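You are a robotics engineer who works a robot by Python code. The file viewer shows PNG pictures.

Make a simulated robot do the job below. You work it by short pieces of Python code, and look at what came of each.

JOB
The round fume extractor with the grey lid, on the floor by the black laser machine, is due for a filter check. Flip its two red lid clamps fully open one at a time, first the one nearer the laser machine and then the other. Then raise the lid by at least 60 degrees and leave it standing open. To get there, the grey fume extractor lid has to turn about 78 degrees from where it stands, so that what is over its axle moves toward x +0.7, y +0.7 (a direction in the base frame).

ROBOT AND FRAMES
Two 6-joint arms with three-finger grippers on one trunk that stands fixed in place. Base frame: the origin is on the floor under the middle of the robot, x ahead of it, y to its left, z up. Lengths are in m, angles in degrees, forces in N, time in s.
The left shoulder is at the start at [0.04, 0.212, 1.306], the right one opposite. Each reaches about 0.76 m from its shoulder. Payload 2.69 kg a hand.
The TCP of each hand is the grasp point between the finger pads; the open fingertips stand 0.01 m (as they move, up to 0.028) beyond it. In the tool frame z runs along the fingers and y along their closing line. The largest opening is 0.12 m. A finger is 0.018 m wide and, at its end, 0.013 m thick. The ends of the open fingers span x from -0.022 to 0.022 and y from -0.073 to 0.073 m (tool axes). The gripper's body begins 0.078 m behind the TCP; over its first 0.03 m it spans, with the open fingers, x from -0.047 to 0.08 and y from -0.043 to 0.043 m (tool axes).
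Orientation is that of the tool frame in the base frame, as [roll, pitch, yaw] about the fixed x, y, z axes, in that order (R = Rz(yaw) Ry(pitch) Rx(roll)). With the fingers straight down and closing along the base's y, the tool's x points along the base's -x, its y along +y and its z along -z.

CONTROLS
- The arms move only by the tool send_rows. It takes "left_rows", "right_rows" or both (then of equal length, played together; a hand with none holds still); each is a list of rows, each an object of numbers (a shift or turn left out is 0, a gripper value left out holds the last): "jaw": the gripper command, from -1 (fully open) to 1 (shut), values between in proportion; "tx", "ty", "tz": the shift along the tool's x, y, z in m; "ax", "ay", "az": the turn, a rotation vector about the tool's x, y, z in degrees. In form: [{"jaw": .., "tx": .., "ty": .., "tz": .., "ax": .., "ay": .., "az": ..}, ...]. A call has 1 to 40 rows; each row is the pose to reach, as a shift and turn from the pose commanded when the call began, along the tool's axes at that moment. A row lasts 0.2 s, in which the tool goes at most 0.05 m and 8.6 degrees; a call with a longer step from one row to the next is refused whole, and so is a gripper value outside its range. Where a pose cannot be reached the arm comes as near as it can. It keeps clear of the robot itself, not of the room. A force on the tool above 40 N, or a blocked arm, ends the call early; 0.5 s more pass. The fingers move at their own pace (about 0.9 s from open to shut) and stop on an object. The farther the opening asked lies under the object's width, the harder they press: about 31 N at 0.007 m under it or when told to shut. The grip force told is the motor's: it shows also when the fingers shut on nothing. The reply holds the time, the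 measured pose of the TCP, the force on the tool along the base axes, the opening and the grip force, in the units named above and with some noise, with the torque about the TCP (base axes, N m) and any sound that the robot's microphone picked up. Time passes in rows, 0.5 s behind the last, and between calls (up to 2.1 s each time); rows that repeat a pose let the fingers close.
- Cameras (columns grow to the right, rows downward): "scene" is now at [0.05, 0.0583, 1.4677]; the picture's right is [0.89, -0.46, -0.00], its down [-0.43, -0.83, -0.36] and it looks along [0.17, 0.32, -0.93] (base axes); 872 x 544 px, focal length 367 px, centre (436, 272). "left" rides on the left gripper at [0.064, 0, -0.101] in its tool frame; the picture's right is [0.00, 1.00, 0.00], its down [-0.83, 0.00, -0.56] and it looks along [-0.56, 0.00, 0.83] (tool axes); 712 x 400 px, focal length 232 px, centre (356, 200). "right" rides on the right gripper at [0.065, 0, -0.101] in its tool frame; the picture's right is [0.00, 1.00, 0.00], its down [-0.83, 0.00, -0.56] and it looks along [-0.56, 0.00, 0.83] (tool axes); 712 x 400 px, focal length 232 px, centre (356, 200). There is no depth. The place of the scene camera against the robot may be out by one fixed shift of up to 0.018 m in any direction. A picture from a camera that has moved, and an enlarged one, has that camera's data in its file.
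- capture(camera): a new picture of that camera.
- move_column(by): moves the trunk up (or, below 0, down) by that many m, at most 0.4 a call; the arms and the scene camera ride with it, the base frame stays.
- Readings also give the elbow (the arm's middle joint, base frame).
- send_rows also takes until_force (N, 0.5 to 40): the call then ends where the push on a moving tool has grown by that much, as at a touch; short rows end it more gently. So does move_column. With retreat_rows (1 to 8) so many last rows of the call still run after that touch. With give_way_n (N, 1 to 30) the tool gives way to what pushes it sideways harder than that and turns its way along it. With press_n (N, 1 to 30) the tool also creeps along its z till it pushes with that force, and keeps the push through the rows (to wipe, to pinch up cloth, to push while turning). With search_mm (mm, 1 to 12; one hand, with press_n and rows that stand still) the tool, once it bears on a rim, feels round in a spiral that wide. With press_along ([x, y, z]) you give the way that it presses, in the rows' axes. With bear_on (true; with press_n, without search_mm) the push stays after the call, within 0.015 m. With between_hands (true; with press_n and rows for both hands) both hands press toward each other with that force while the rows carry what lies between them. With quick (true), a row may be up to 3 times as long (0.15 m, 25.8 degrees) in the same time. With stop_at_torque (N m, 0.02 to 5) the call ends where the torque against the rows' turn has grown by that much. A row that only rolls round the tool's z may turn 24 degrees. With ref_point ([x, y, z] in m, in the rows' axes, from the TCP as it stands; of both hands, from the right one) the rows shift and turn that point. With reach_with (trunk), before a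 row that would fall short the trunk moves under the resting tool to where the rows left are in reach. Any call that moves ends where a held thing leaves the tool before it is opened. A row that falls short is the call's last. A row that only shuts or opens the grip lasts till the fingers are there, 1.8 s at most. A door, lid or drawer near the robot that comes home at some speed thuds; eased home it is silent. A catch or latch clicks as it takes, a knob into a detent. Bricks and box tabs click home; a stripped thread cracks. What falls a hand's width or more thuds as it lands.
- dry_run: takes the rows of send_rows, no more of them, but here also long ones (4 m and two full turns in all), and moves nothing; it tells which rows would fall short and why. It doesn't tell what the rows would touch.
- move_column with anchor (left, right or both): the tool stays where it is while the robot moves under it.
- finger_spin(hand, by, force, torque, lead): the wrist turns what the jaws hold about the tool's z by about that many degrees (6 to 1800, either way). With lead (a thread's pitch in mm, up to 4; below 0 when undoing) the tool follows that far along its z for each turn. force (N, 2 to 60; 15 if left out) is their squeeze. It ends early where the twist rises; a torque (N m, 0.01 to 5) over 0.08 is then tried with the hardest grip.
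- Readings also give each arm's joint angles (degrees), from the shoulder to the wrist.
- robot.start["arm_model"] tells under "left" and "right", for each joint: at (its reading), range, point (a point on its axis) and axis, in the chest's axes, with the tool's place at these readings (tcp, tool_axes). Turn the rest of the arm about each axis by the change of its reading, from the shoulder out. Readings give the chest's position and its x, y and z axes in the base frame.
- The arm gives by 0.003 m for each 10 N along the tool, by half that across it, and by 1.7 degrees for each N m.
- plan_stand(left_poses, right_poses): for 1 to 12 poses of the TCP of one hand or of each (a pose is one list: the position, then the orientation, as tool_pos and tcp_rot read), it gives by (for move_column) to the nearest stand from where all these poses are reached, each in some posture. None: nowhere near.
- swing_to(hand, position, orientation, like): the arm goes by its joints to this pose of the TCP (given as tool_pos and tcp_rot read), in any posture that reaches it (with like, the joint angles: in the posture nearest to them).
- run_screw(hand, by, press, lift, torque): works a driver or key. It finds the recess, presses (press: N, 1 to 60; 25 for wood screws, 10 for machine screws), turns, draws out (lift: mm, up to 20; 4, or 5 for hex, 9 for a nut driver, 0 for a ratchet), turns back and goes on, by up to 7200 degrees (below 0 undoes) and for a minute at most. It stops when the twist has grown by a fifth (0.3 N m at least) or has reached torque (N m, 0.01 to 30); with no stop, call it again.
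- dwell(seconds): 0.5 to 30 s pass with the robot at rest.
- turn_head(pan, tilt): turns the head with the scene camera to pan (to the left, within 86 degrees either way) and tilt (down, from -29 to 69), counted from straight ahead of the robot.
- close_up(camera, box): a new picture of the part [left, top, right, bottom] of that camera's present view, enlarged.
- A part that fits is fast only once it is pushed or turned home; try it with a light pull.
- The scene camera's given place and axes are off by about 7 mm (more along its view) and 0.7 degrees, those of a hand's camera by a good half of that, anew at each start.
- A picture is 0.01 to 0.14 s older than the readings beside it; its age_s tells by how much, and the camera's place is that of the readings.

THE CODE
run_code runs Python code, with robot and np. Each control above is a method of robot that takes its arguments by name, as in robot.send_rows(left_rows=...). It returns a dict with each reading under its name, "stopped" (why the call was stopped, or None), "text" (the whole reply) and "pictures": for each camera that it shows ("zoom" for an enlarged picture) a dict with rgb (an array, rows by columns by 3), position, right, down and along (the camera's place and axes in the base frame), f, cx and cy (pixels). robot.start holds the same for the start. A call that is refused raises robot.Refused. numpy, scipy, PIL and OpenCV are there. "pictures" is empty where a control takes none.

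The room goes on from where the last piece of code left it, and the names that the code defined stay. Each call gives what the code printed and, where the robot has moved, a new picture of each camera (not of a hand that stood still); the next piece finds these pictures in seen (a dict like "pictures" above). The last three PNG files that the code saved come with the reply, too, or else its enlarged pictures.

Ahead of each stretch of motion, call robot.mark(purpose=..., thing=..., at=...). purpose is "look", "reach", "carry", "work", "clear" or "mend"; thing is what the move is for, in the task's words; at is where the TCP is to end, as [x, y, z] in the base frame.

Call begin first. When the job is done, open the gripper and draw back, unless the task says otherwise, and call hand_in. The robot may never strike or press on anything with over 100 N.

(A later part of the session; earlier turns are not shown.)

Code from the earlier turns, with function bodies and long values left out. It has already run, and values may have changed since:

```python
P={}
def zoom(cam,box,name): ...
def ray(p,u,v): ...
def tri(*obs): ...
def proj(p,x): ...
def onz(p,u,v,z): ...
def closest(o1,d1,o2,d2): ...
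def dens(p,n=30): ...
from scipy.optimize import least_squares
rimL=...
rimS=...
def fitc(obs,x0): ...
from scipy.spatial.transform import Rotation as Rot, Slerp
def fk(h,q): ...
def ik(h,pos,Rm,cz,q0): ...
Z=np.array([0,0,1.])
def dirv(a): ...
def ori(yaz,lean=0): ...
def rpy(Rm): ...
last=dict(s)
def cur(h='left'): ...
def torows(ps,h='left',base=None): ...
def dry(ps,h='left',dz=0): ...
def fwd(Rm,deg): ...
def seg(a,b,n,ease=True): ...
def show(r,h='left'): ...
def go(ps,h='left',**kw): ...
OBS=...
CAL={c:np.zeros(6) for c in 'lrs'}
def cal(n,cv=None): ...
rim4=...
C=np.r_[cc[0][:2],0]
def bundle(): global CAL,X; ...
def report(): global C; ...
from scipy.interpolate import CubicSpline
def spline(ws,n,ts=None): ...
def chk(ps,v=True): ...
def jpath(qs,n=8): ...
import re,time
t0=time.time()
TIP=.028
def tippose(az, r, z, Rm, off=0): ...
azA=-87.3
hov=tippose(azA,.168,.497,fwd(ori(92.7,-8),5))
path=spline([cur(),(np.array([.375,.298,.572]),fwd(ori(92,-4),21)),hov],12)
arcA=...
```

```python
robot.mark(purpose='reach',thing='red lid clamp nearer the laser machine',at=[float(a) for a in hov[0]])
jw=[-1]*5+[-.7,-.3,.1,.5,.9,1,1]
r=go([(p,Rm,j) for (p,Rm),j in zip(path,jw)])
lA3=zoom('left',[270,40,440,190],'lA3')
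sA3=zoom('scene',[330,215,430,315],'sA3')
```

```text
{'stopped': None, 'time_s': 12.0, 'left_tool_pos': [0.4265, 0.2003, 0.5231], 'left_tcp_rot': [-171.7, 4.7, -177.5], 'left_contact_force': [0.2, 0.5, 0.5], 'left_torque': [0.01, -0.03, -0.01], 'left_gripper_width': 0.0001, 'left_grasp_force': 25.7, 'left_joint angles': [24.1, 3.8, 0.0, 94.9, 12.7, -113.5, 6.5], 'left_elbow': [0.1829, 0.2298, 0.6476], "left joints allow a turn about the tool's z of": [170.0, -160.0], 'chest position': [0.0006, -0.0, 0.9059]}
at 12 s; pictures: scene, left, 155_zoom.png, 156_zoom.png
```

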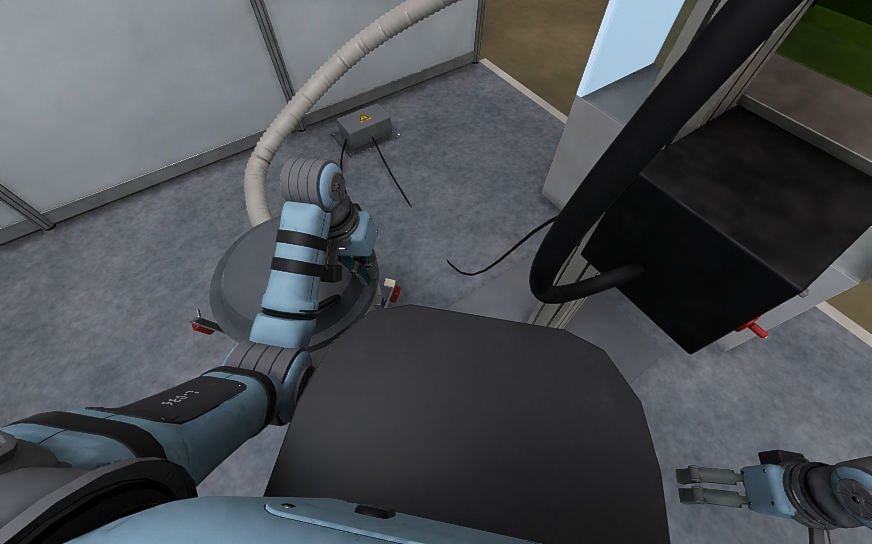

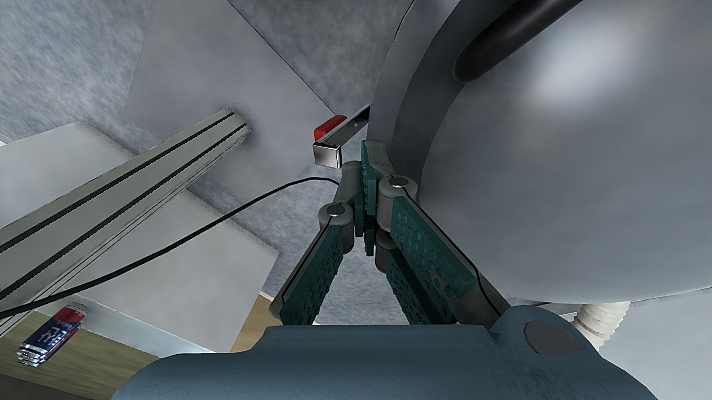

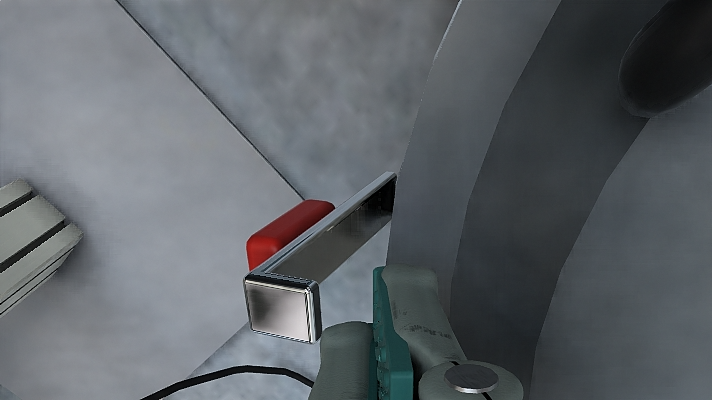

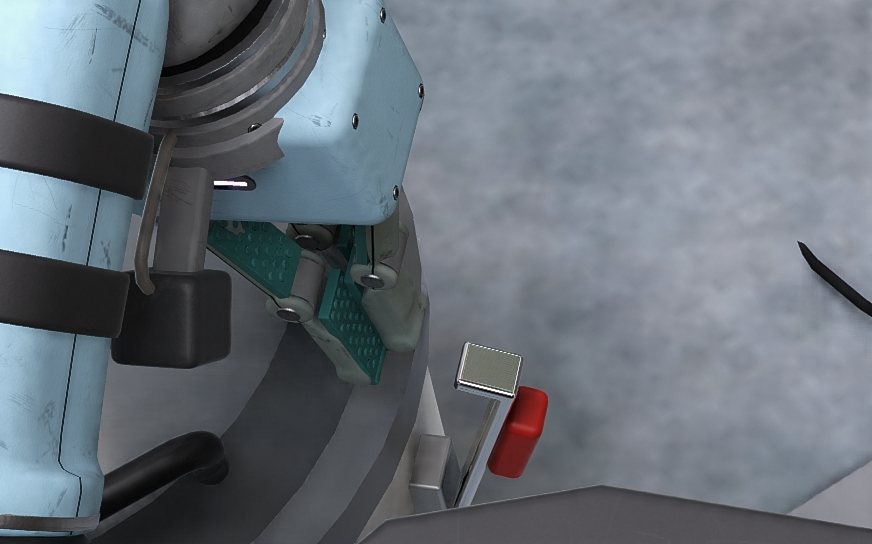

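```python
P['L3']=seen['left']
for k,a,b in(('Ao1',(245,277),(515,398)),('Ao2',(250,331),(522,356)),('Ai1',(312,287),(457,384)),('Ai2',(313,343),(466,342))):
    OBS[k]+= [('lA3',*a)]
OBS['T1']=[('lA3',373,268),('sA3',377,385)]
bundle();report()
p,Rm=cur();print('tip in tool',Rm.T@(X['T1']-p),'vs commanded',hov[1].T@(X['T1']-hov[0]))
rim3=[(460,0),(425,78),(397,173),(387,255)]
print(fitc([(cal('lA3'),rim3),(cal('l0'),rimL),(cal('s3'),rimS),(cal('s4'),rim4)],[.43,.36,.44,.17]))
print([np.linalg.norm((onz(cal('lA3'),*q,.461)-C)[:2]) for q in rim3])
```

```text
rms 0.42621742419023545 2.000974339696732 {'l': array([-0.006 , -0.0021, -0.003 ,  0.0046, -0.0073,  0.0027]), 'r': array([-0.0004,  0.0014,  0.0008, -0.0015, -0.001 ,  0.0007]), 's': array([-0.0079,  0.0035,  0.0045, -0.0016,  0.0058, -0.0078])}
(array([0.4226, 0.3514, 0.4624, 0.1589]), np.float64(0.0054436501149509875))
Bo1 [0.2885 0.4956 0.4704] r 0.1969 az 132.9
Bo2 [0.3006 0.5055 0.4716] r 0.1965 az 128.4
Bi1 [0.3006 0.4799 0.4773] r 0.1772 az 133.5
Bi2 [0.3133 0.4905 0.4765] r 0.1769 az 128.2
Bb1 [0.3092 0.4706 0.3761] r 0.1646 az 133.6
Bb2 [0.3211 0.4807 0.3767] r 0.1644 az 128.1
Ao1 [0.4238 0.1546 0.4683] r 0.1968 az -89.7
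Ao2 [0.44   0.1554 0.4695] r 0.1968 az -84.9
Ai1 [0.4228 0.1746 0.4727] r 0.1768 az -89.9
Ai2 [0.4391 0.175  0.4741] r 0.1771 az -84.6
Ab [0.4223 0.1831 0.3695] r 0.1683 az -90.1
H1 [0.3687 0.2411 0.4895] r 0.1228 az -116.1
H2 [0.3121 0.2976 0.4895] r 0.1229 az -154.0
Ga [0.5203 0.5054 0.4367] r 0.1823 az 57.6
Gb [0.5776 0.4506 0.4345] r 0.1840 az 32.6
T1 [0.4037 0.1938 0.4994] r 0.1587 az -96.8
tip in tool [ 0.0249 -0.0023  0.0223] vs commanded [ 0.0256 -0.0023  0.0236]
(array([0.4226, 0.3514, 0.4625, 0.1589]), np.float64(0.005452073658425621))
[np.float64(0.15878932583772748), np.float64(0.15933367503450108), np.float64(0.1593047394147456), np.float64(0.15859539715893398)]
at 12 s; pictures: none, as the robot has not moved
```

```python
TO=np.array([.002,-.002,.0245])
def tippose(az,r,z,Rm,off=0):
    tip=C+(r-.013)*dirv(az)+z*Z+off*dirv(az+90)
    return (tip-Rm@TO,Rm)
def poly(ws,step):
    out=[]
    for a,b in zip(ws,ws[1:]):
        n=max(1,int(np.ceil(np.linalg.norm(b[0]-a[0])/step)),int(np.ceil(np.degrees(Rot.from_matrix(a[1].T@b[1]).magnitude())/7)));out+=seg(a,b,n,False)
    return out
arcA=[tippose(azA,r,z,fwd(ori(92.7,a),b)) for r,z,a,b in((.169,.474,-7,0),(.173,.466,-7,-2),(.184,.465,-8,-3),(.199,.457,-10,-8),(.22,.441,-8,-10),(.235,.42,-5,-10),(.241,.396,-3,-9),(.242,.376,0,-8),(.24,.356,0,-7),(.233,.338,2,-5))]
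p1=poly([hov]+arcA[:6],.0055);print(len(p1));t=dry(p1);print(t)
if 'every row' in t:
    robot.mark(purpose='work',thing='red lid clamp nearer the laser machine',at=[float(a) for a in p1[-1][0]])
    r=robot.send_rows(left_rows=torows(p1,base=hov),until_force=12);last.update(r);print(r['text'])
    zoom('left',[270,40,440,190],'lA4');zoom('scene',[350,230,450,320],'sA4')
```

```text
23
every row is in reach
time_s: 14.4
left_tool_pos: [0.434, 0.1945, 0.4921]
left_tcp_rot: [-173.0, -2.0, -177.2]
left_contact_force: [0.0, -1.6, 6.0]
left_torque: [-0.01, -0.09, -0.01]
left_gripper_width: 0.0001
left_grasp_force: 25.5
left_joint angles: [28.6, 1.7, 0.0, 79.9, 9.0, -110.1, 5.2]
left_elbow: [0.2057, 0.2192, 0.6612]
right_tool_pos: [0.1882, -0.4102, 0.4393]
right_tcp_rot: [179.9, 0.2, -180.0]
right_contact_force: [-0.3, 0.0, 0.0]
right_torque: [0.02, 0.0, -0.02]
right_gripper_width: 0.1201
right_grasp_force: 0.1
right_joint angles: [-34.0, 58.7, 0.0, 111.4, 49.5, -68.7, 19.6]
right_elbow: [-0.0221, -0.4639, 0.7646]
left joints allow a turn about the tool's z of: [170.0, -160.0]
trunk travel left (down, up): [-0.033, 0.465]
chest position: [0.0002, -0.0003, 0.9058]
chest axes: [[1.0, -0.0005, 0.0005], [0.0005, 1.0, 0.0005], [-0.0005, -0.0005, 1.0]]
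head pan, tilt: [10.0, 57.9]
stopped in row 9 (left hand): the force on the tool changed by as much as was asked; the commanded pose now lies on the row's line, as far along as the tool got
at 14 s; pictures: scene, left, 160_zoom.png, 161_zoom.png
```

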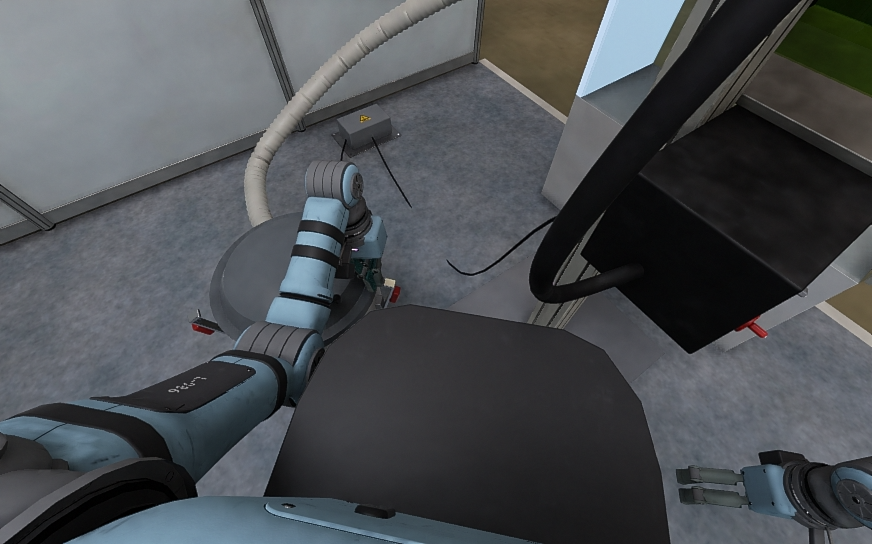

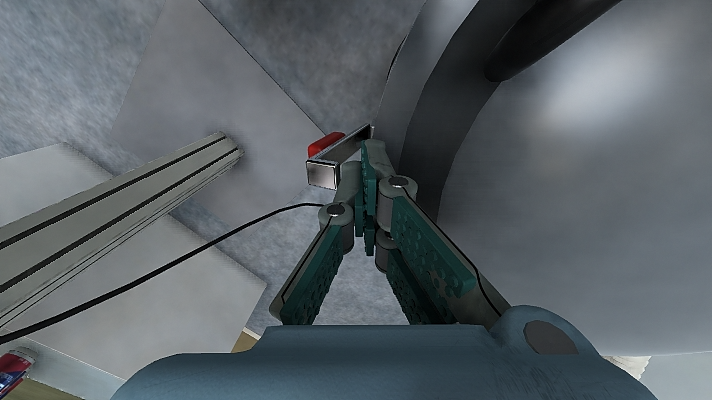

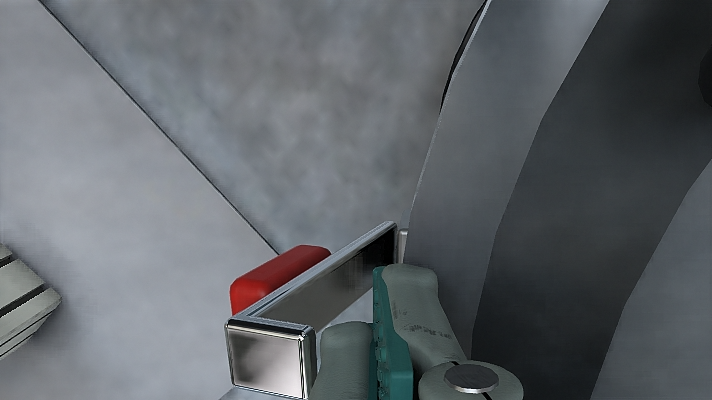

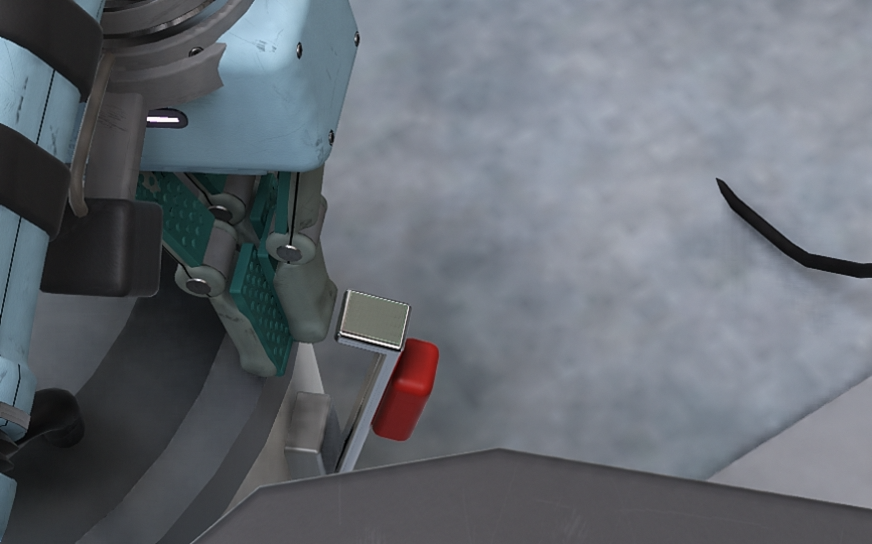

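```python
TO=np.array([0.0005,-.001,.028])
def cmd():
    p,Rm=cur();F=np.array(last['left_contact_force'])
    if np.linalg.norm(F)<2.5:return p,Rm
    f=Rm.T@F;return p-Rm@(f*[.00015,.00015,.0003]),Rm
arcA=[tippose(azA,r,z,fwd(ori(92.7,a),b)) for r,z,a,b in((.176,.4675,-7,-2),(.186,.467,-8,-3),(.192,.464,-9,-5),(.200,.457,-10,-8),(.22,.441,-8,-10),(.235,.42,-5,-10),(.241,.396,-3,-9),(.242,.376,0,-8),(.24,.356,0,-7),(.233,.338,2,-5))]
b=cmd();p1=poly([b]+arcA[:6],.005);print(len(p1));t=dry(p1);print(t)
if 'every row' in t:
    robot.mark(purpose='work',thing='red lid clamp nearer the laser machine',at=[float(a) for a in p1[-1][0]])
    r=robot.send_rows(left_rows=torows(p1,base=b),until_force=15);last.update(r);show(r);print(r['text'].splitlines()[-2:])
    zoom('left',[230,80,440,230],'lA4');zoom('scene',[350,240,450,330],'sA4')
```

```text
21
every row is in reach
{'stopped': None, 'time_s': 19.0, 'left_tool_pos': [0.437, 0.1351, 0.4459], 'left_tcp_rot': [-175.0, -10.4, -177.4], 'left_contact_force': [-0.8, -0.8, 0.6], 'left_torque': [-0.03, 0.0, -0.01], 'left_gripper_width': 0.0001, 'left_grasp_force': 25.2, 'left_joint angles': [36.9, -7.0, 0.0, 52.9, 0.7, -99.7, 7.8], 'left_elbow': [0.2387, 0.1756, 0.6916], "left joints allow a turn about the tool's z of": [180.0, -160.0], 'chest position': [0.0007, -0.0001, 0.9058]}
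['chest axes: [[1.0, 0.0, -0.0002], [0.0, 1.0, 0.0002], [0.0002, -0.0002, 1.0]]', 'head pan, tilt: [10.0, 57.9]']
at 19 s; pictures: scene, left, 165_zoom.png, 166_zoom.png
```

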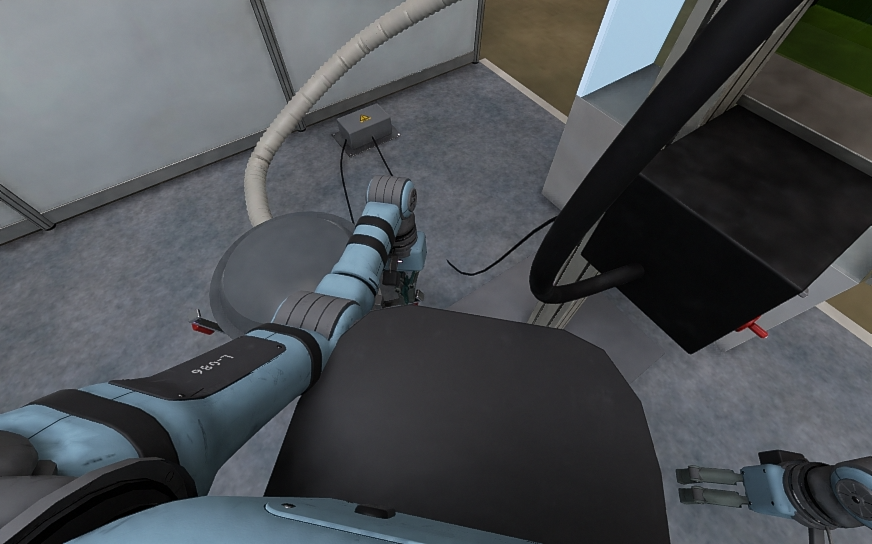

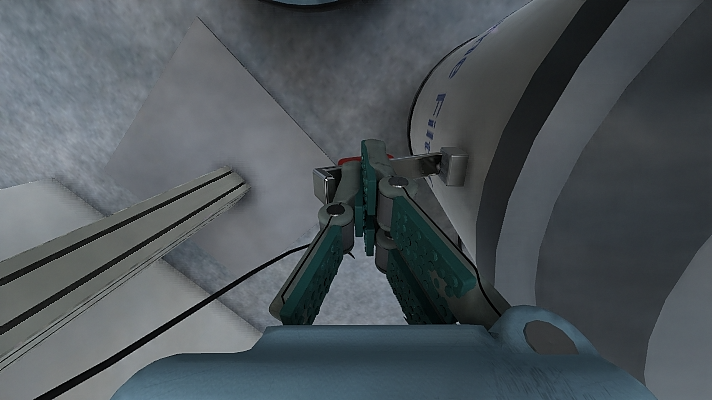

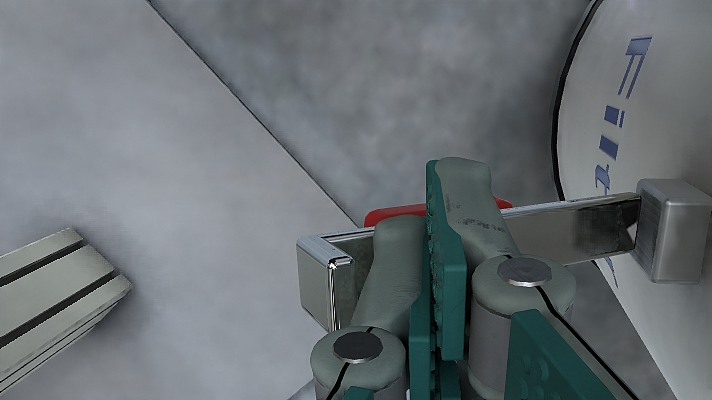

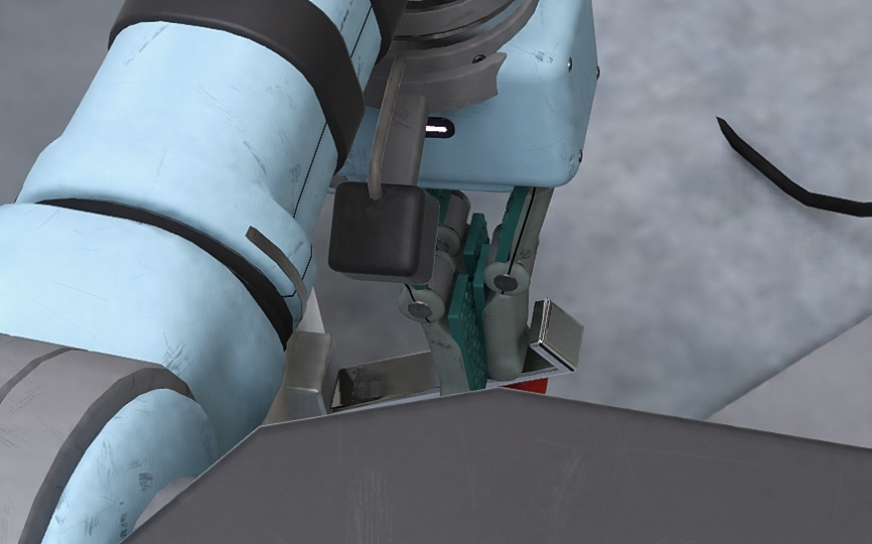

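```python
def rz(x,az): d=np.array(x)-C;return np.round([d@dirv(az),d@dirv(az+90),d[2]],4)
def onplane(p,u,v,az,off):
    o,d=ray(p,u,v);n=dirv(az+90);return o+d*((off-(o-C)@n)/(d@n))
x=tri((cal('lA4'),297,244),(cal('sA4'),575,371));print(x,rz(x[0],azA),rz(onplane(cal('lA4'),297,244,azA,-.0085),azA),rz(onplane(cal('lA4'),639,196,azA,-.0085),azA))
b=p1[-1];p2=poly(arcA[5:],.003);print(len(p2));t=dry(p2);print(t)
if 'every row' in t:
    robot.mark(purpose='work',thing='red lid clamp nearer the laser machine',at=[float(a) for a in p2[-1][0]])
    r=robot.send_rows(left_rows=torows(p2,base=b),until_force=7);last.update(r);show(r);print(r['text'].splitlines()[-2:])
    zoom('left',[290,90,480,230],'lA5')
```

```text
(array([0.4275, 0.1004, 0.4273]), [0.0011, 0.0011]) [ 0.251  -0.0069  0.4273] [ 0.249  -0.0085  0.4359] [ 0.1642 -0.0085  0.3766]
30
every row is in reach
{'stopped': "stopped in row 10 (left hand): the force on the tool changed by as much as was asked; the commanded pose now lies on the row's line, as far along as the tool got", 'time_s': 21.4, 'left_tool_pos': [0.4357, 0.1293, 0.4269], 'left_tcp_rot': [-176.8, -9.4, -177.2], 'left_contact_force': [-0.2, 1.5, 2.8], 'left_torque': [0.0, 0.04, -0.02], 'left_gripper_width': 0.0001, 'left_grasp_force': 25.4, 'left_joint angles': [37.1, -8.3, 0.0, 48.2, -2.0, -94.4, 8.6], 'left_elbow': [0.2365, 0.1709, 0.6906], "left joints allow a turn about the tool's z of": [180.0, -160.0], 'chest position': [0.0002, -0.0001, 0.9058]}
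['head pan, tilt: [10.0, 57.9]', "stopped in row 10 (left hand): the force on the tool changed by as much as was asked; the commanded pose now lies on the row's line, as far along as the tool got"]
at 21 s; pictures: scene, left, 170_zoom.png
```

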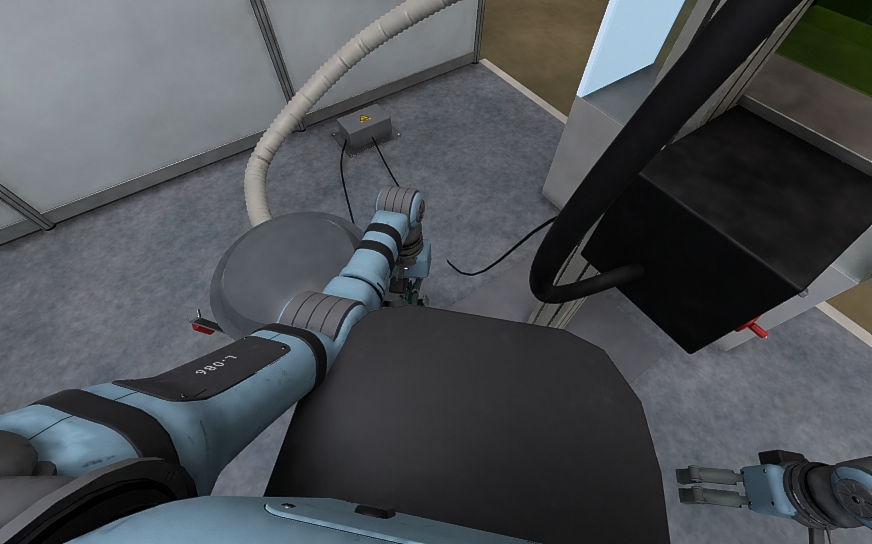

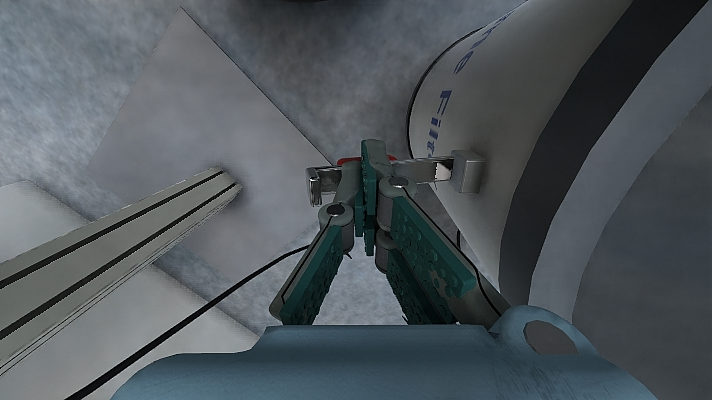

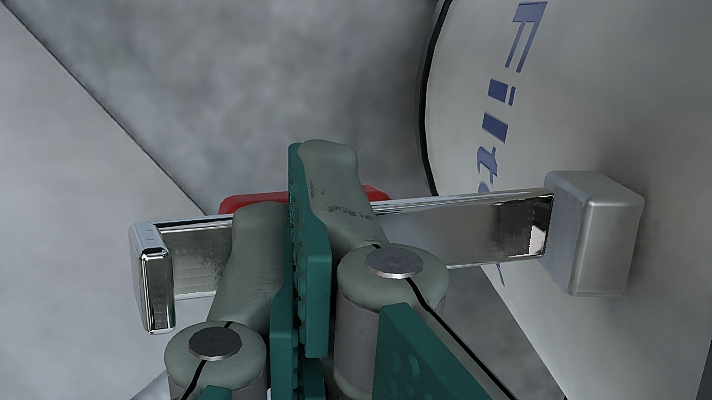

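```python
def ang(n,top,bot,az,off):
    a=rz(onplane(cal(n),*top,az,off),az);b=rz(onplane(cal(n),*bot,az,off),az);return a,b,np.degrees(np.arctan2(a[0]-b[0],a[2]-b[2]))
print(ang('lA5',(130,222),(547,188),azA,-.0075))
b=cmd();dn=np.cos(np.radians(72))*dirv(azA)-np.sin(np.radians(72))*Z
p3=[(b[0]+dn*.001*i,b[1]) for i in range(1,11)]
robot.mark(purpose='work',thing='red lid clamp nearer the laser machine',at=[float(a) for a in p3[3][0]])
r=robot.send_rows(left_rows=torows(p3,base=b),until_force=13);last.update(r);show(r);print(r['text'].splitlines()[-2:])
zoom('left',[290,90,480,230],'lA6');
```

```text
(array([ 0.2624, -0.0075,  0.4071]), array([ 0.1641, -0.0075,  0.3699]), np.float64(69.27168513840931))
{'stopped': "stopped in row 8 (left hand): the force on the tool changed by as much as was asked; the commanded pose now lies on the row's line, as far along as the tool got", 'time_s': 23.5, 'left_tool_pos': [0.4359, 0.1288, 0.4265], 'left_tcp_rot': [-177.1, -9.5, -177.6], 'left_contact_force': [-1.1, 2.6, 4.9], 'left_torque': [-0.01, 0.03, 0.02], 'left_gripper_width': 0.0001, 'left_grasp_force': 24.9, 'left_joint angles': [37.4, -8.5, 0.0, 47.4, -2.7, -94.1, 8.5], 'left_elbow': [0.2395, 0.1655, 0.6912], "left joints allow a turn about the tool's z of": [180.0, -160.0], 'chest position': [-0.0006, 0.0003, 0.9065]}
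['head pan, tilt: [10.0, 57.9]', "stopped in row 8 (left hand): the force on the tool changed by as much as was asked; the commanded pose now lies on the row's line, as far along as the tool got"]
at 24 s; pictures: scene, 173_zoom.png
```

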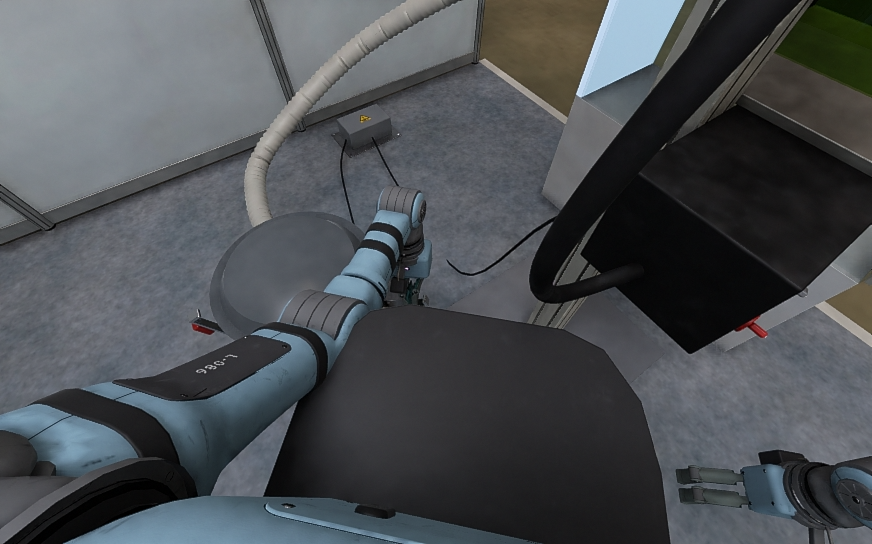

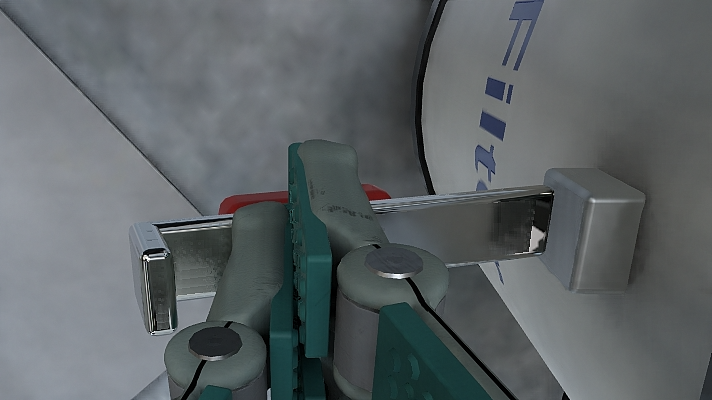

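```python
azB=130.8;RB=ori(azB);offB=-.0135
hovB=tippose(azB,.170,.482,RB,offB)
b=cmd()
ws=[b,tippose(azA,.224,.445,fwd(ori(92.7,-8),-10)),tippose(azA,.188,.492,fwd(ori(93,-11),-1)),(np.array([.405,.255,.568]),fwd(ori(100,-7),16)),(np.array([.365,.36,.578]),fwd(ori(115,-3),14)),(np.array([.33,.448,.548]),fwd(ori(128),3)),hovB]
pAB=spline(ws,20);chk(pAB)
for p,Rm in pAB:
    t=p+Rm@TO;print(round(np.linalg.norm((t-C)[:2]),3),round(t[2],3),end=' | ')
```

```text
[0.4365 0.1317 0.436 ] [ 37.  -8.   0.  50.  -1. -96.   8.] 0.0 [0.2378 0.1725 0.6923]
[0.4372 0.1367 0.4511] [  37.   -7.    0.   54.    1. -101.    8.] 0.0 [0.237  0.1783 0.6906]
[0.4376 0.1439 0.4689] [  36.   -5.    0.   60.    4. -105.    7.] 0.0 [0.2347 0.1862 0.6875]
[0.4369 0.1549 0.4876] [  34.   -3.    0.   68.    8. -109.    7.] 0.0 [0.2277 0.1968 0.6805]
[0.4346 0.1698 0.5059] [  31.   -0.    0.   78.   11. -113.    7.] 0.0 [0.2157 0.2106 0.6706]
[0.4302 0.1875 0.5236] [  28.    3.    0.   88.   15. -115.    8.] 0.0 [0.1998 0.2277 0.66  ]
[0.4237 0.2069 0.5405] [  24.    7.    0.   99.   19. -115.   11.] 0.0 [0.1813 0.2478 0.6509]
[0.4155 0.2283 0.5554] [  19.   12.    0.  108.   23. -114.   15.] 0.0 [0.1615 0.2721 0.6454]
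[0.406  0.2524 0.5671] [  16.   18.    0.  115.   27. -111.   21.] 0.0 [0.1418 0.3028 0.6458]
[0.3959 0.2797 0.5745] [  12.   26.    0.  118.   33. -108.   28.] 0.0 [0.1238 0.3401 0.6552]
[0.3853 0.3089 0.5781] [  10.   35.    0.  119.   40. -104.   35.] 0.0 [0.1078 0.3784 0.6734]
[0.374  0.3384 0.5788] [  7.  43.   0. 118.  46. -99.  41.] 0.0 [0.0944 0.4112 0.6968]
[0.3621 0.3664 0.5776] [  5.  50.   0. 115.  52. -97.  46.] 0.0 [0.0849 0.435  0.7198]
[0.3503 0.3918 0.5746] [  4.  54.   0. 112.  55. -95.  48.] 0.0 [0.0792 0.4498 0.7376]
[0.3403 0.4142 0.5686] [  3.  57.   0. 108.  58. -95.  49.] 0.0 [0.0767 0.4569 0.7474]
[0.3333 0.4336 0.5591] [  3.  57.   0. 103.  58. -96.  47.] 0.0 [0.077  0.458  0.7492]
[0.3298 0.4497 0.5464] [  4.  56.   0.  98.  56. -96.  45.] 0.0 [0.0795 0.455  0.7453]
[0.329  0.4628 0.5322] [  5.  54.   0.  93.  54. -96.  42.] 0.0 [0.0837 0.4499 0.7389]
[0.3294 0.4729 0.5195] [  7.  53.   0.  88.  52. -95.  39.] 0.0 [0.0885 0.4447 0.733 ]
[0.33   0.4802 0.51  ] [  8.  51.   0.  84.  51. -95.  36.] 0.0 [0.0928 0.4407 0.729 ]
left hand would fall short: row 5, 6, 7, 8, 9, 10, 11, 12, 13, 14, 15, 16, 17, 18, 19, 20 (row 5: the arm would meet the robot's body; short by 0.015 m and 2.0 degrees; another posture of the arm reaches the last pose; with reach_with the robot looks for a place from which the rows are in reach)
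0.223 0.409 | 0.219 0.424 | 0.212 0.442 | 0.202 0.46 | 0.188 0.479 | 0.17 0.496 | 0.151 0.513 | 0.129 0.528 | 0.104 0.54 | 0.078 0.548 | 0.054 0.552 | 0.043 0.552 | 0.055 0.551 | 0.077 0.547 | 0.1 0.541 | 0.119 0.531 | 0.133 0.518 | 0.144 0.504 | 0.152 0.491 | 0.158 0.482 |
at 24 s; pictures: scene
```

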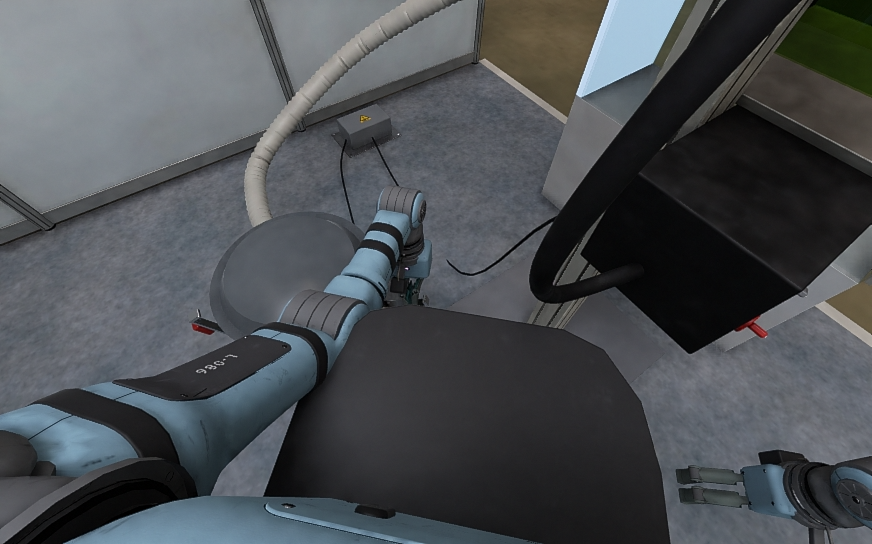

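```python
ws=[b,tippose(azA,.222,.445,fwd(ori(92.7,-11),-11)),tippose(azA,.186,.488,fwd(ori(93,-14),-3)),(np.array([.407,.255,.566]),fwd(ori(100,-8),16)),(np.array([.365,.36,.578]),fwd(ori(115,-3),14)),(np.array([.335,.448,.548]),fwd(ori(128),3)),hovB]
pAB=spline(ws,22);t=dry(pAB);print(t)
if 'every row' in t:
    robot.mark(purpose='reach',thing='the other red lid clamp',at=[float(a) for a in hovB[0]])
    r=robot.send_rows(left_rows=torows(pAB,base=b));last.update(r);show(r);print(r['text'].splitlines()[-2:])
    zoom('left',[300,90,470,230],'lB3');zoom('scene',[260,220,450,340],'s5')
```

```text
every row is in reach
{'stopped': None, 'time_s': 28.3, 'left_tool_pos': [0.3284, 0.4785, 0.5103], 'left_tcp_rot': [-179.8, -0.2, -139.1], 'left_contact_force': [-0.6, 0.5, 0.3], 'left_torque': [0.01, -0.03, 0.04], 'left_gripper_width': 0.0001, 'left_grasp_force': 25.3, 'left_joint angles': [7.4, 51.9, 0.0, 85.2, 51.7, -94.4, 37.2], 'left_elbow': [0.0886, 0.4441, 0.7321], "left joints allow a turn about the tool's z of": [210.0, -130.0], 'chest position': [-0.0002, 0.0003, 0.9055]}
['chest axes: [[1.0, 0.0, -0.0002], [0.0, 1.0, -0.0001], [0.0002, 0.0001, 1.0]]', 'head pan, tilt: [10.0, 57.9]']
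at 28 s; pictures: scene, left, 179_zoom.png, 180_zoom.png
```

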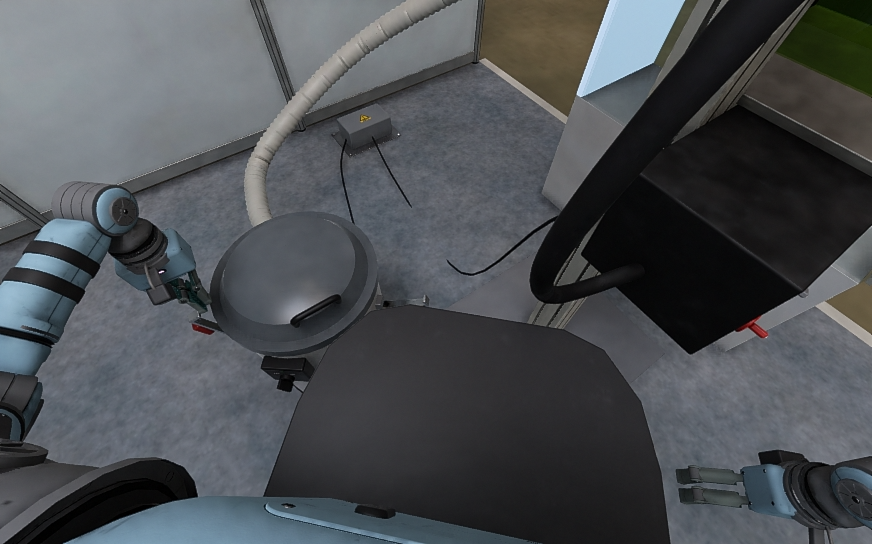

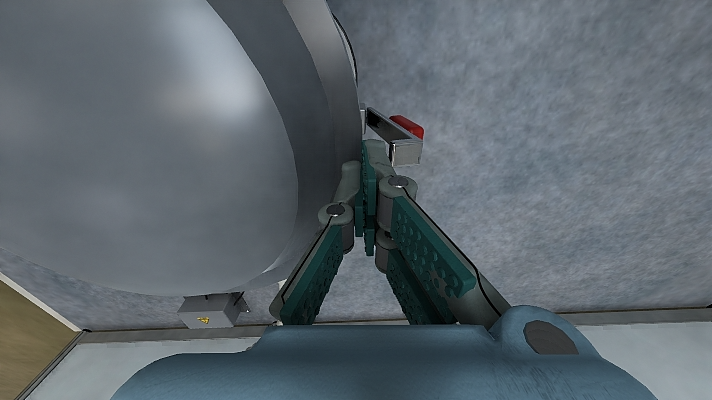

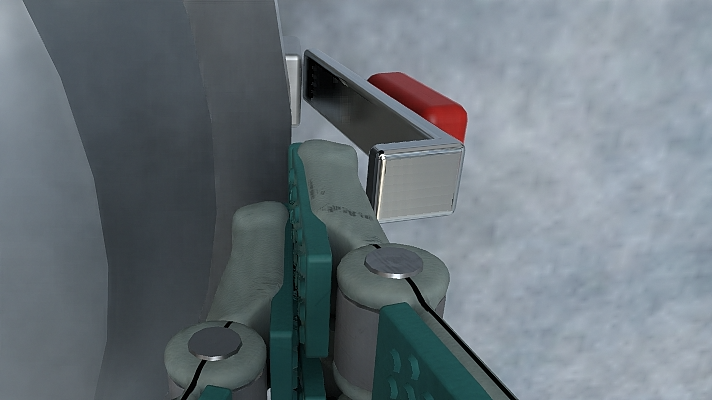

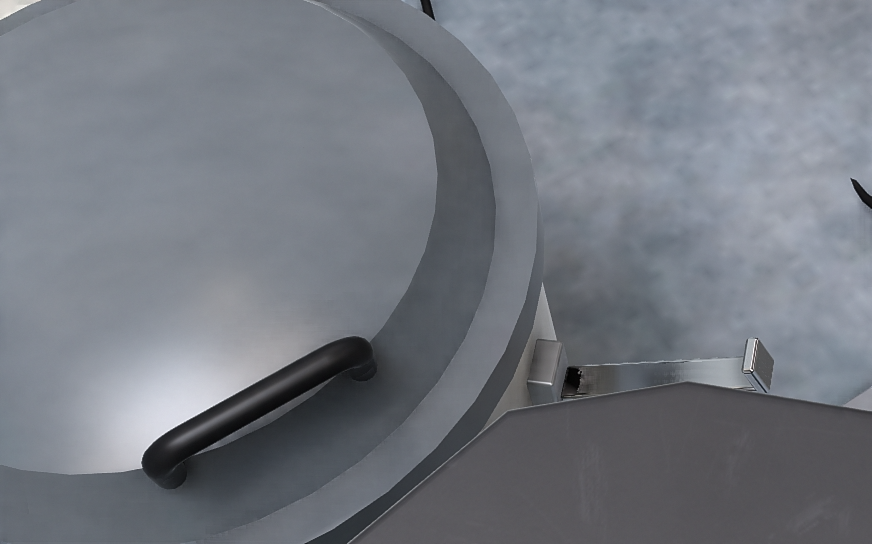

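```python
P['L4']=seen['left']
for k,a in(('Bo1',(464,145)),('Bo2',(452,214)),('Bi1',(381,153)),('Bi2',(379,222)),('Bb1',(304,53))):
    print(k,proj(cal('lB3'),X[k]),a);OBS[k]+=[('lB3',*a)]
Cold=C.copy();bundle();report()
for k in('Bi1','Bi2'):print(k,hovB[1].T@(X[k]-hovB[0]),cur()[1].T@(X[k]-cur()[0]))
print('A now',ang('s5',(770,392),(562,400),azA,-.0075))
```

```text
Bo1 [476.0119 135.5072] (464, 145)
Bo2 [464.8845 203.3907] (452, 214)
Bi1 [390.7636 141.6733] (381, 153)
Bi2 [382.3585 212.2559] (379, 222)
Bb1 [311.4583  43.1364] (304, 53)
rms 0.45757938017319116 1.4590049682759856 {'l': array([-0.0038, -0.0016, -0.0027,  0.0031, -0.0073,  0.0047]), 'r': array([-0.0003,  0.0018,  0.0011, -0.0021, -0.0011,  0.0012]), 's': array([-0.0102,  0.0038,  0.0034,  0.0001,  0.0075, -0.0062])}
(array([0.4247, 0.3538, 0.4609, 0.1594]), np.float64(0.005568238359081129))
Bo1 [0.2903 0.4984 0.4692] r 0.1974 az 132.9
Bo2 [0.3026 0.5084 0.4702] r 0.1970 az 128.3
Bi1 [0.3024 0.4828 0.4761] r 0.1777 az 133.5
Bi2 [0.315  0.4935 0.4754] r 0.1776 az 128.1
Bb1 [0.3116 0.4738 0.3728] r 0.1649 az 133.3
Bb2 [0.3232 0.4837 0.3746] r 0.1648 az 128.0
Ao1 [0.4254 0.1564 0.4668] r 0.1974 az -89.8
Ao2 [0.4417 0.1571 0.468 ] r 0.1974 az -85.1
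Ai1 [0.4245 0.1764 0.4712] r 0.1774 az -90.1
Ai2 [0.4409 0.1769 0.4727] r 0.1777 az -84.8
Ab [0.4241 0.1849 0.3679] r 0.1689 az -90.2
H1 [0.3702 0.2433 0.4882] r 0.1232 az -116.2
H2 [0.3135 0.2997 0.4885] r 0.1237 az -154.1
Ga [0.5232 0.5082 0.4345] r 0.1831 az 57.5
Gb [0.5806 0.4531 0.4323] r 0.1849 az 32.5
T1 [0.4053 0.1958 0.4977] r 0.1591 az -97.0
Bi1 [0.0191 0.02   0.0339] [0.0167 0.0204 0.0342]
Bi2 [0.0026 0.0199 0.0346] [0.0002 0.0202 0.0348]
A now (array([ 0.2623, -0.0075,  0.4043]), array([ 0.1631, -0.0075,  0.3697]), np.float64(70.77172263246811))
at 28 s; pictures: none, as the robot has not moved
```

```python
azB=130.7;offB=-.0135
arcB=[tippose(azB,r_,z,RB,offB) for r_,z in((.171,.472),(.176,.467),(.187,.4665),(.193,.463),(.2,.457),(.22,.441),(.235,.42),(.2375,.410),(.241,.396),(.242,.384))]
p4=poly([hovB]+arcB[:8],.005)+poly(arcB[7:],.0025);print(len(p4));t=dry(p4);print(t)
if 'every row' in t:
    robot.mark(purpose='work',thing='the other red lid clamp',at=[float(a) for a in arcB[8][0]])
    r=robot.send_rows(left_rows=torows(p4,base=hovB),until_force=12);last.update(r);show(r);print(r['text'].splitlines()[-2:])
    zoom('left',[240,80,450,220],'lB4');zoom('scene',[150,280,250,370],'sB4')
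```

```text
38
every row is in reach
{'stopped': "stopped in row 35 (left hand): the force on the tool changed by as much as was asked; the commanded pose now lies on the row's line, as far along as the tool got", 'time_s': 35.9, 'left_tool_pos': [0.2857, 0.5357, 0.4281], 'left_tcp_rot': [-180.0, 0.2, -139.2], 'left_contact_force': [-0.1, -0.1, 5.5], 'left_torque': [0.01, 0.1, -0.04], 'left_gripper_width': 0.0001, 'left_grasp_force': 25.4, 'left_joint angles': [3.3, 50.1, 0.0, 64.2, 51.9, -76.8, 20.8], 'left_elbow': [0.0787, 0.4379, 0.7196], "left joints allow a turn about the tool's z of": [190.0, -150.0], 'chest position': [-0.0006, -0.0, 0.904]}
['head pan, tilt: [10.0, 57.9]', "stopped in row 35 (left hand): the force on the tool changed by as much as was asked; the commanded pose now lies on the row's line, as far along as the tool got"]
at 36 s; pictures: scene, left, 184_zoom.png, 185_zoom.png
```

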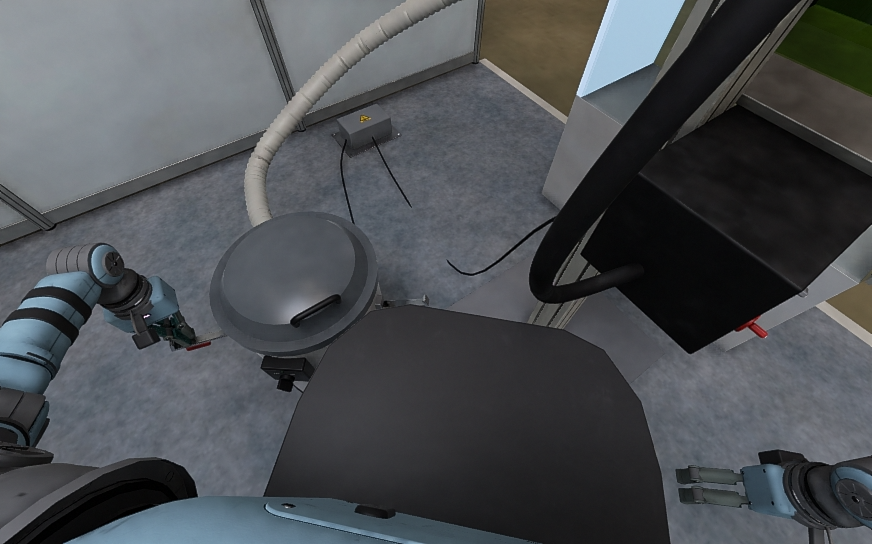

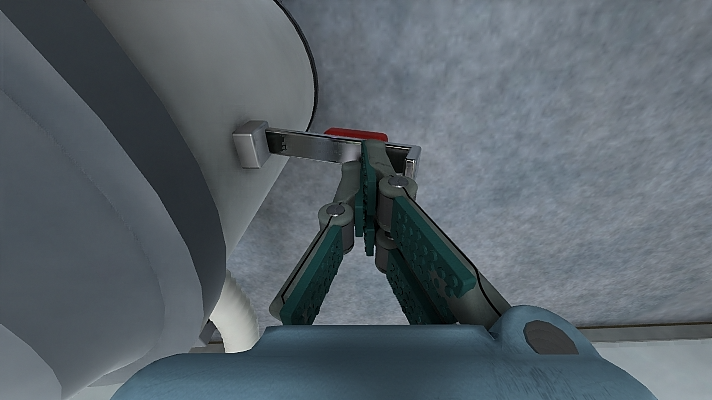

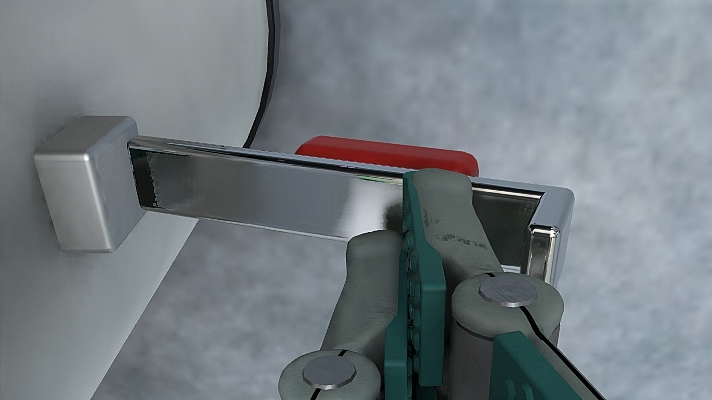

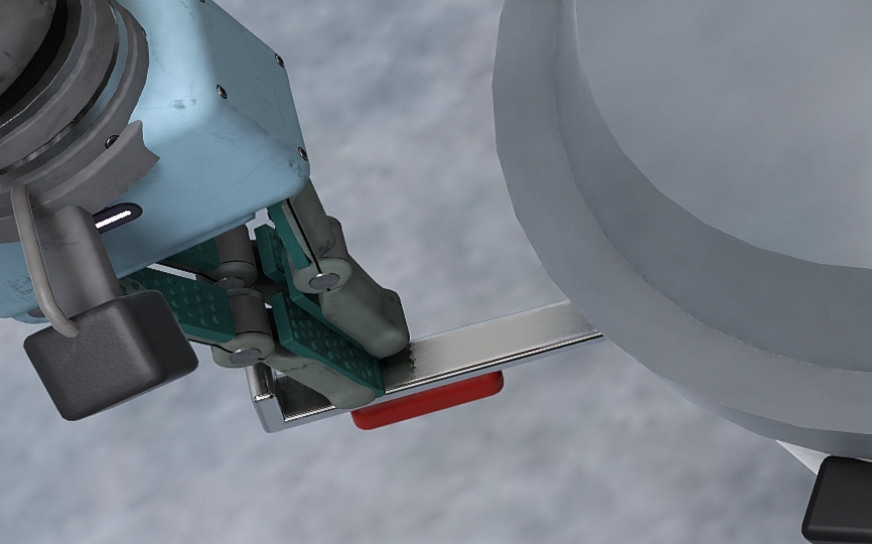

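```python
P['L5']=seen['left']
print('B now',ang('lB4',(572,189),(133,136),azB,.0078))
d45=dirv(44.8);ax=dirv(134.8)
barobs=[('r2',600,256),('r2',700,205),('s4',450,330),('s4',570,261),('s5',190,437),('s5',325,361),('lH',272,247),('lH',362,130),('L2',185,201),('L2',204,173)]
def f(x):
    o0=C+x[0]*d45+x[1]*Z;r=[]
    for n,u,v in barobs:
        o,d=ray(cal(n),u,v);m=np.cross(d,ax);r.append((o-o0)@m/np.linalg.norm(m))
    return r
z=least_squares(f,[-.117,.52]);print('bar',z.x,z.fun);BAR=z.x
print('bar dia',34/P['s5']['f']*((C+BAR[0]*d45+BAR[1]*Z-P['s5']['position'])@P['s5']['along']))
print('dome edge',fitc([(cal('s5'),[(436,150),(432,230),(408,292),(75,474),(400,70)]),(cal('lB3'),[(62,80),(94,172),(107,260),(104,345)]),(cal('lA3'),[(605,190),(564,265),(540,340)]),(cal('l0'),[(350,131),(471,240),(250,270)])],[.42,.35,.48,.125]))
sil=[('L4',60,277),('L4',120,291),('L4',180,295),('L3',470,299),('L3',560,303),('L3',660,294),('L2',300,314),('L2',350,313)]
def f(x):
    c=C+(x[0]-x[1])*Z;r=[]
    for n,u,v in sil:
        o,d=ray(cal(n),u,v);r.append(np.linalg.norm(np.cross(c-o,d))-x[1])
    r.append(3*(np.linalg.norm(C+.123*d45+.485*Z-c)-x[1]));return r
z=least_squares(f,[.51,.3]);print('dome',z.x,z.fun)
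zoom('left',[160,280,280,360],'lG');zoom('scene',[225,195,305,255],'sG');
```

```text
B now (array([0.2597, 0.0078, 0.4109]), array([0.1637, 0.0078, 0.3739]), np.float64(68.92250588301327))
bar [-0.1283  0.5251] [ 0.0008 -0.0001 -0.001   0.0001 -0.0002  0.0003 -0.0003 -0.0007  0.0007  0.0006]
bar dia 0.012567834716122363
dome edge (array([0.423 , 0.3529, 0.4939, 0.1197]), np.float64(0.0007536053070719556))
dome [0.5058 0.3874] [ 0.0081  0.0039 -0.0044  0.0012 -0.0015  0.0008  0.0017 -0.0031 -0.0023]
at 36 s; pictures: 187_zoom.png, 188_zoom.png
```

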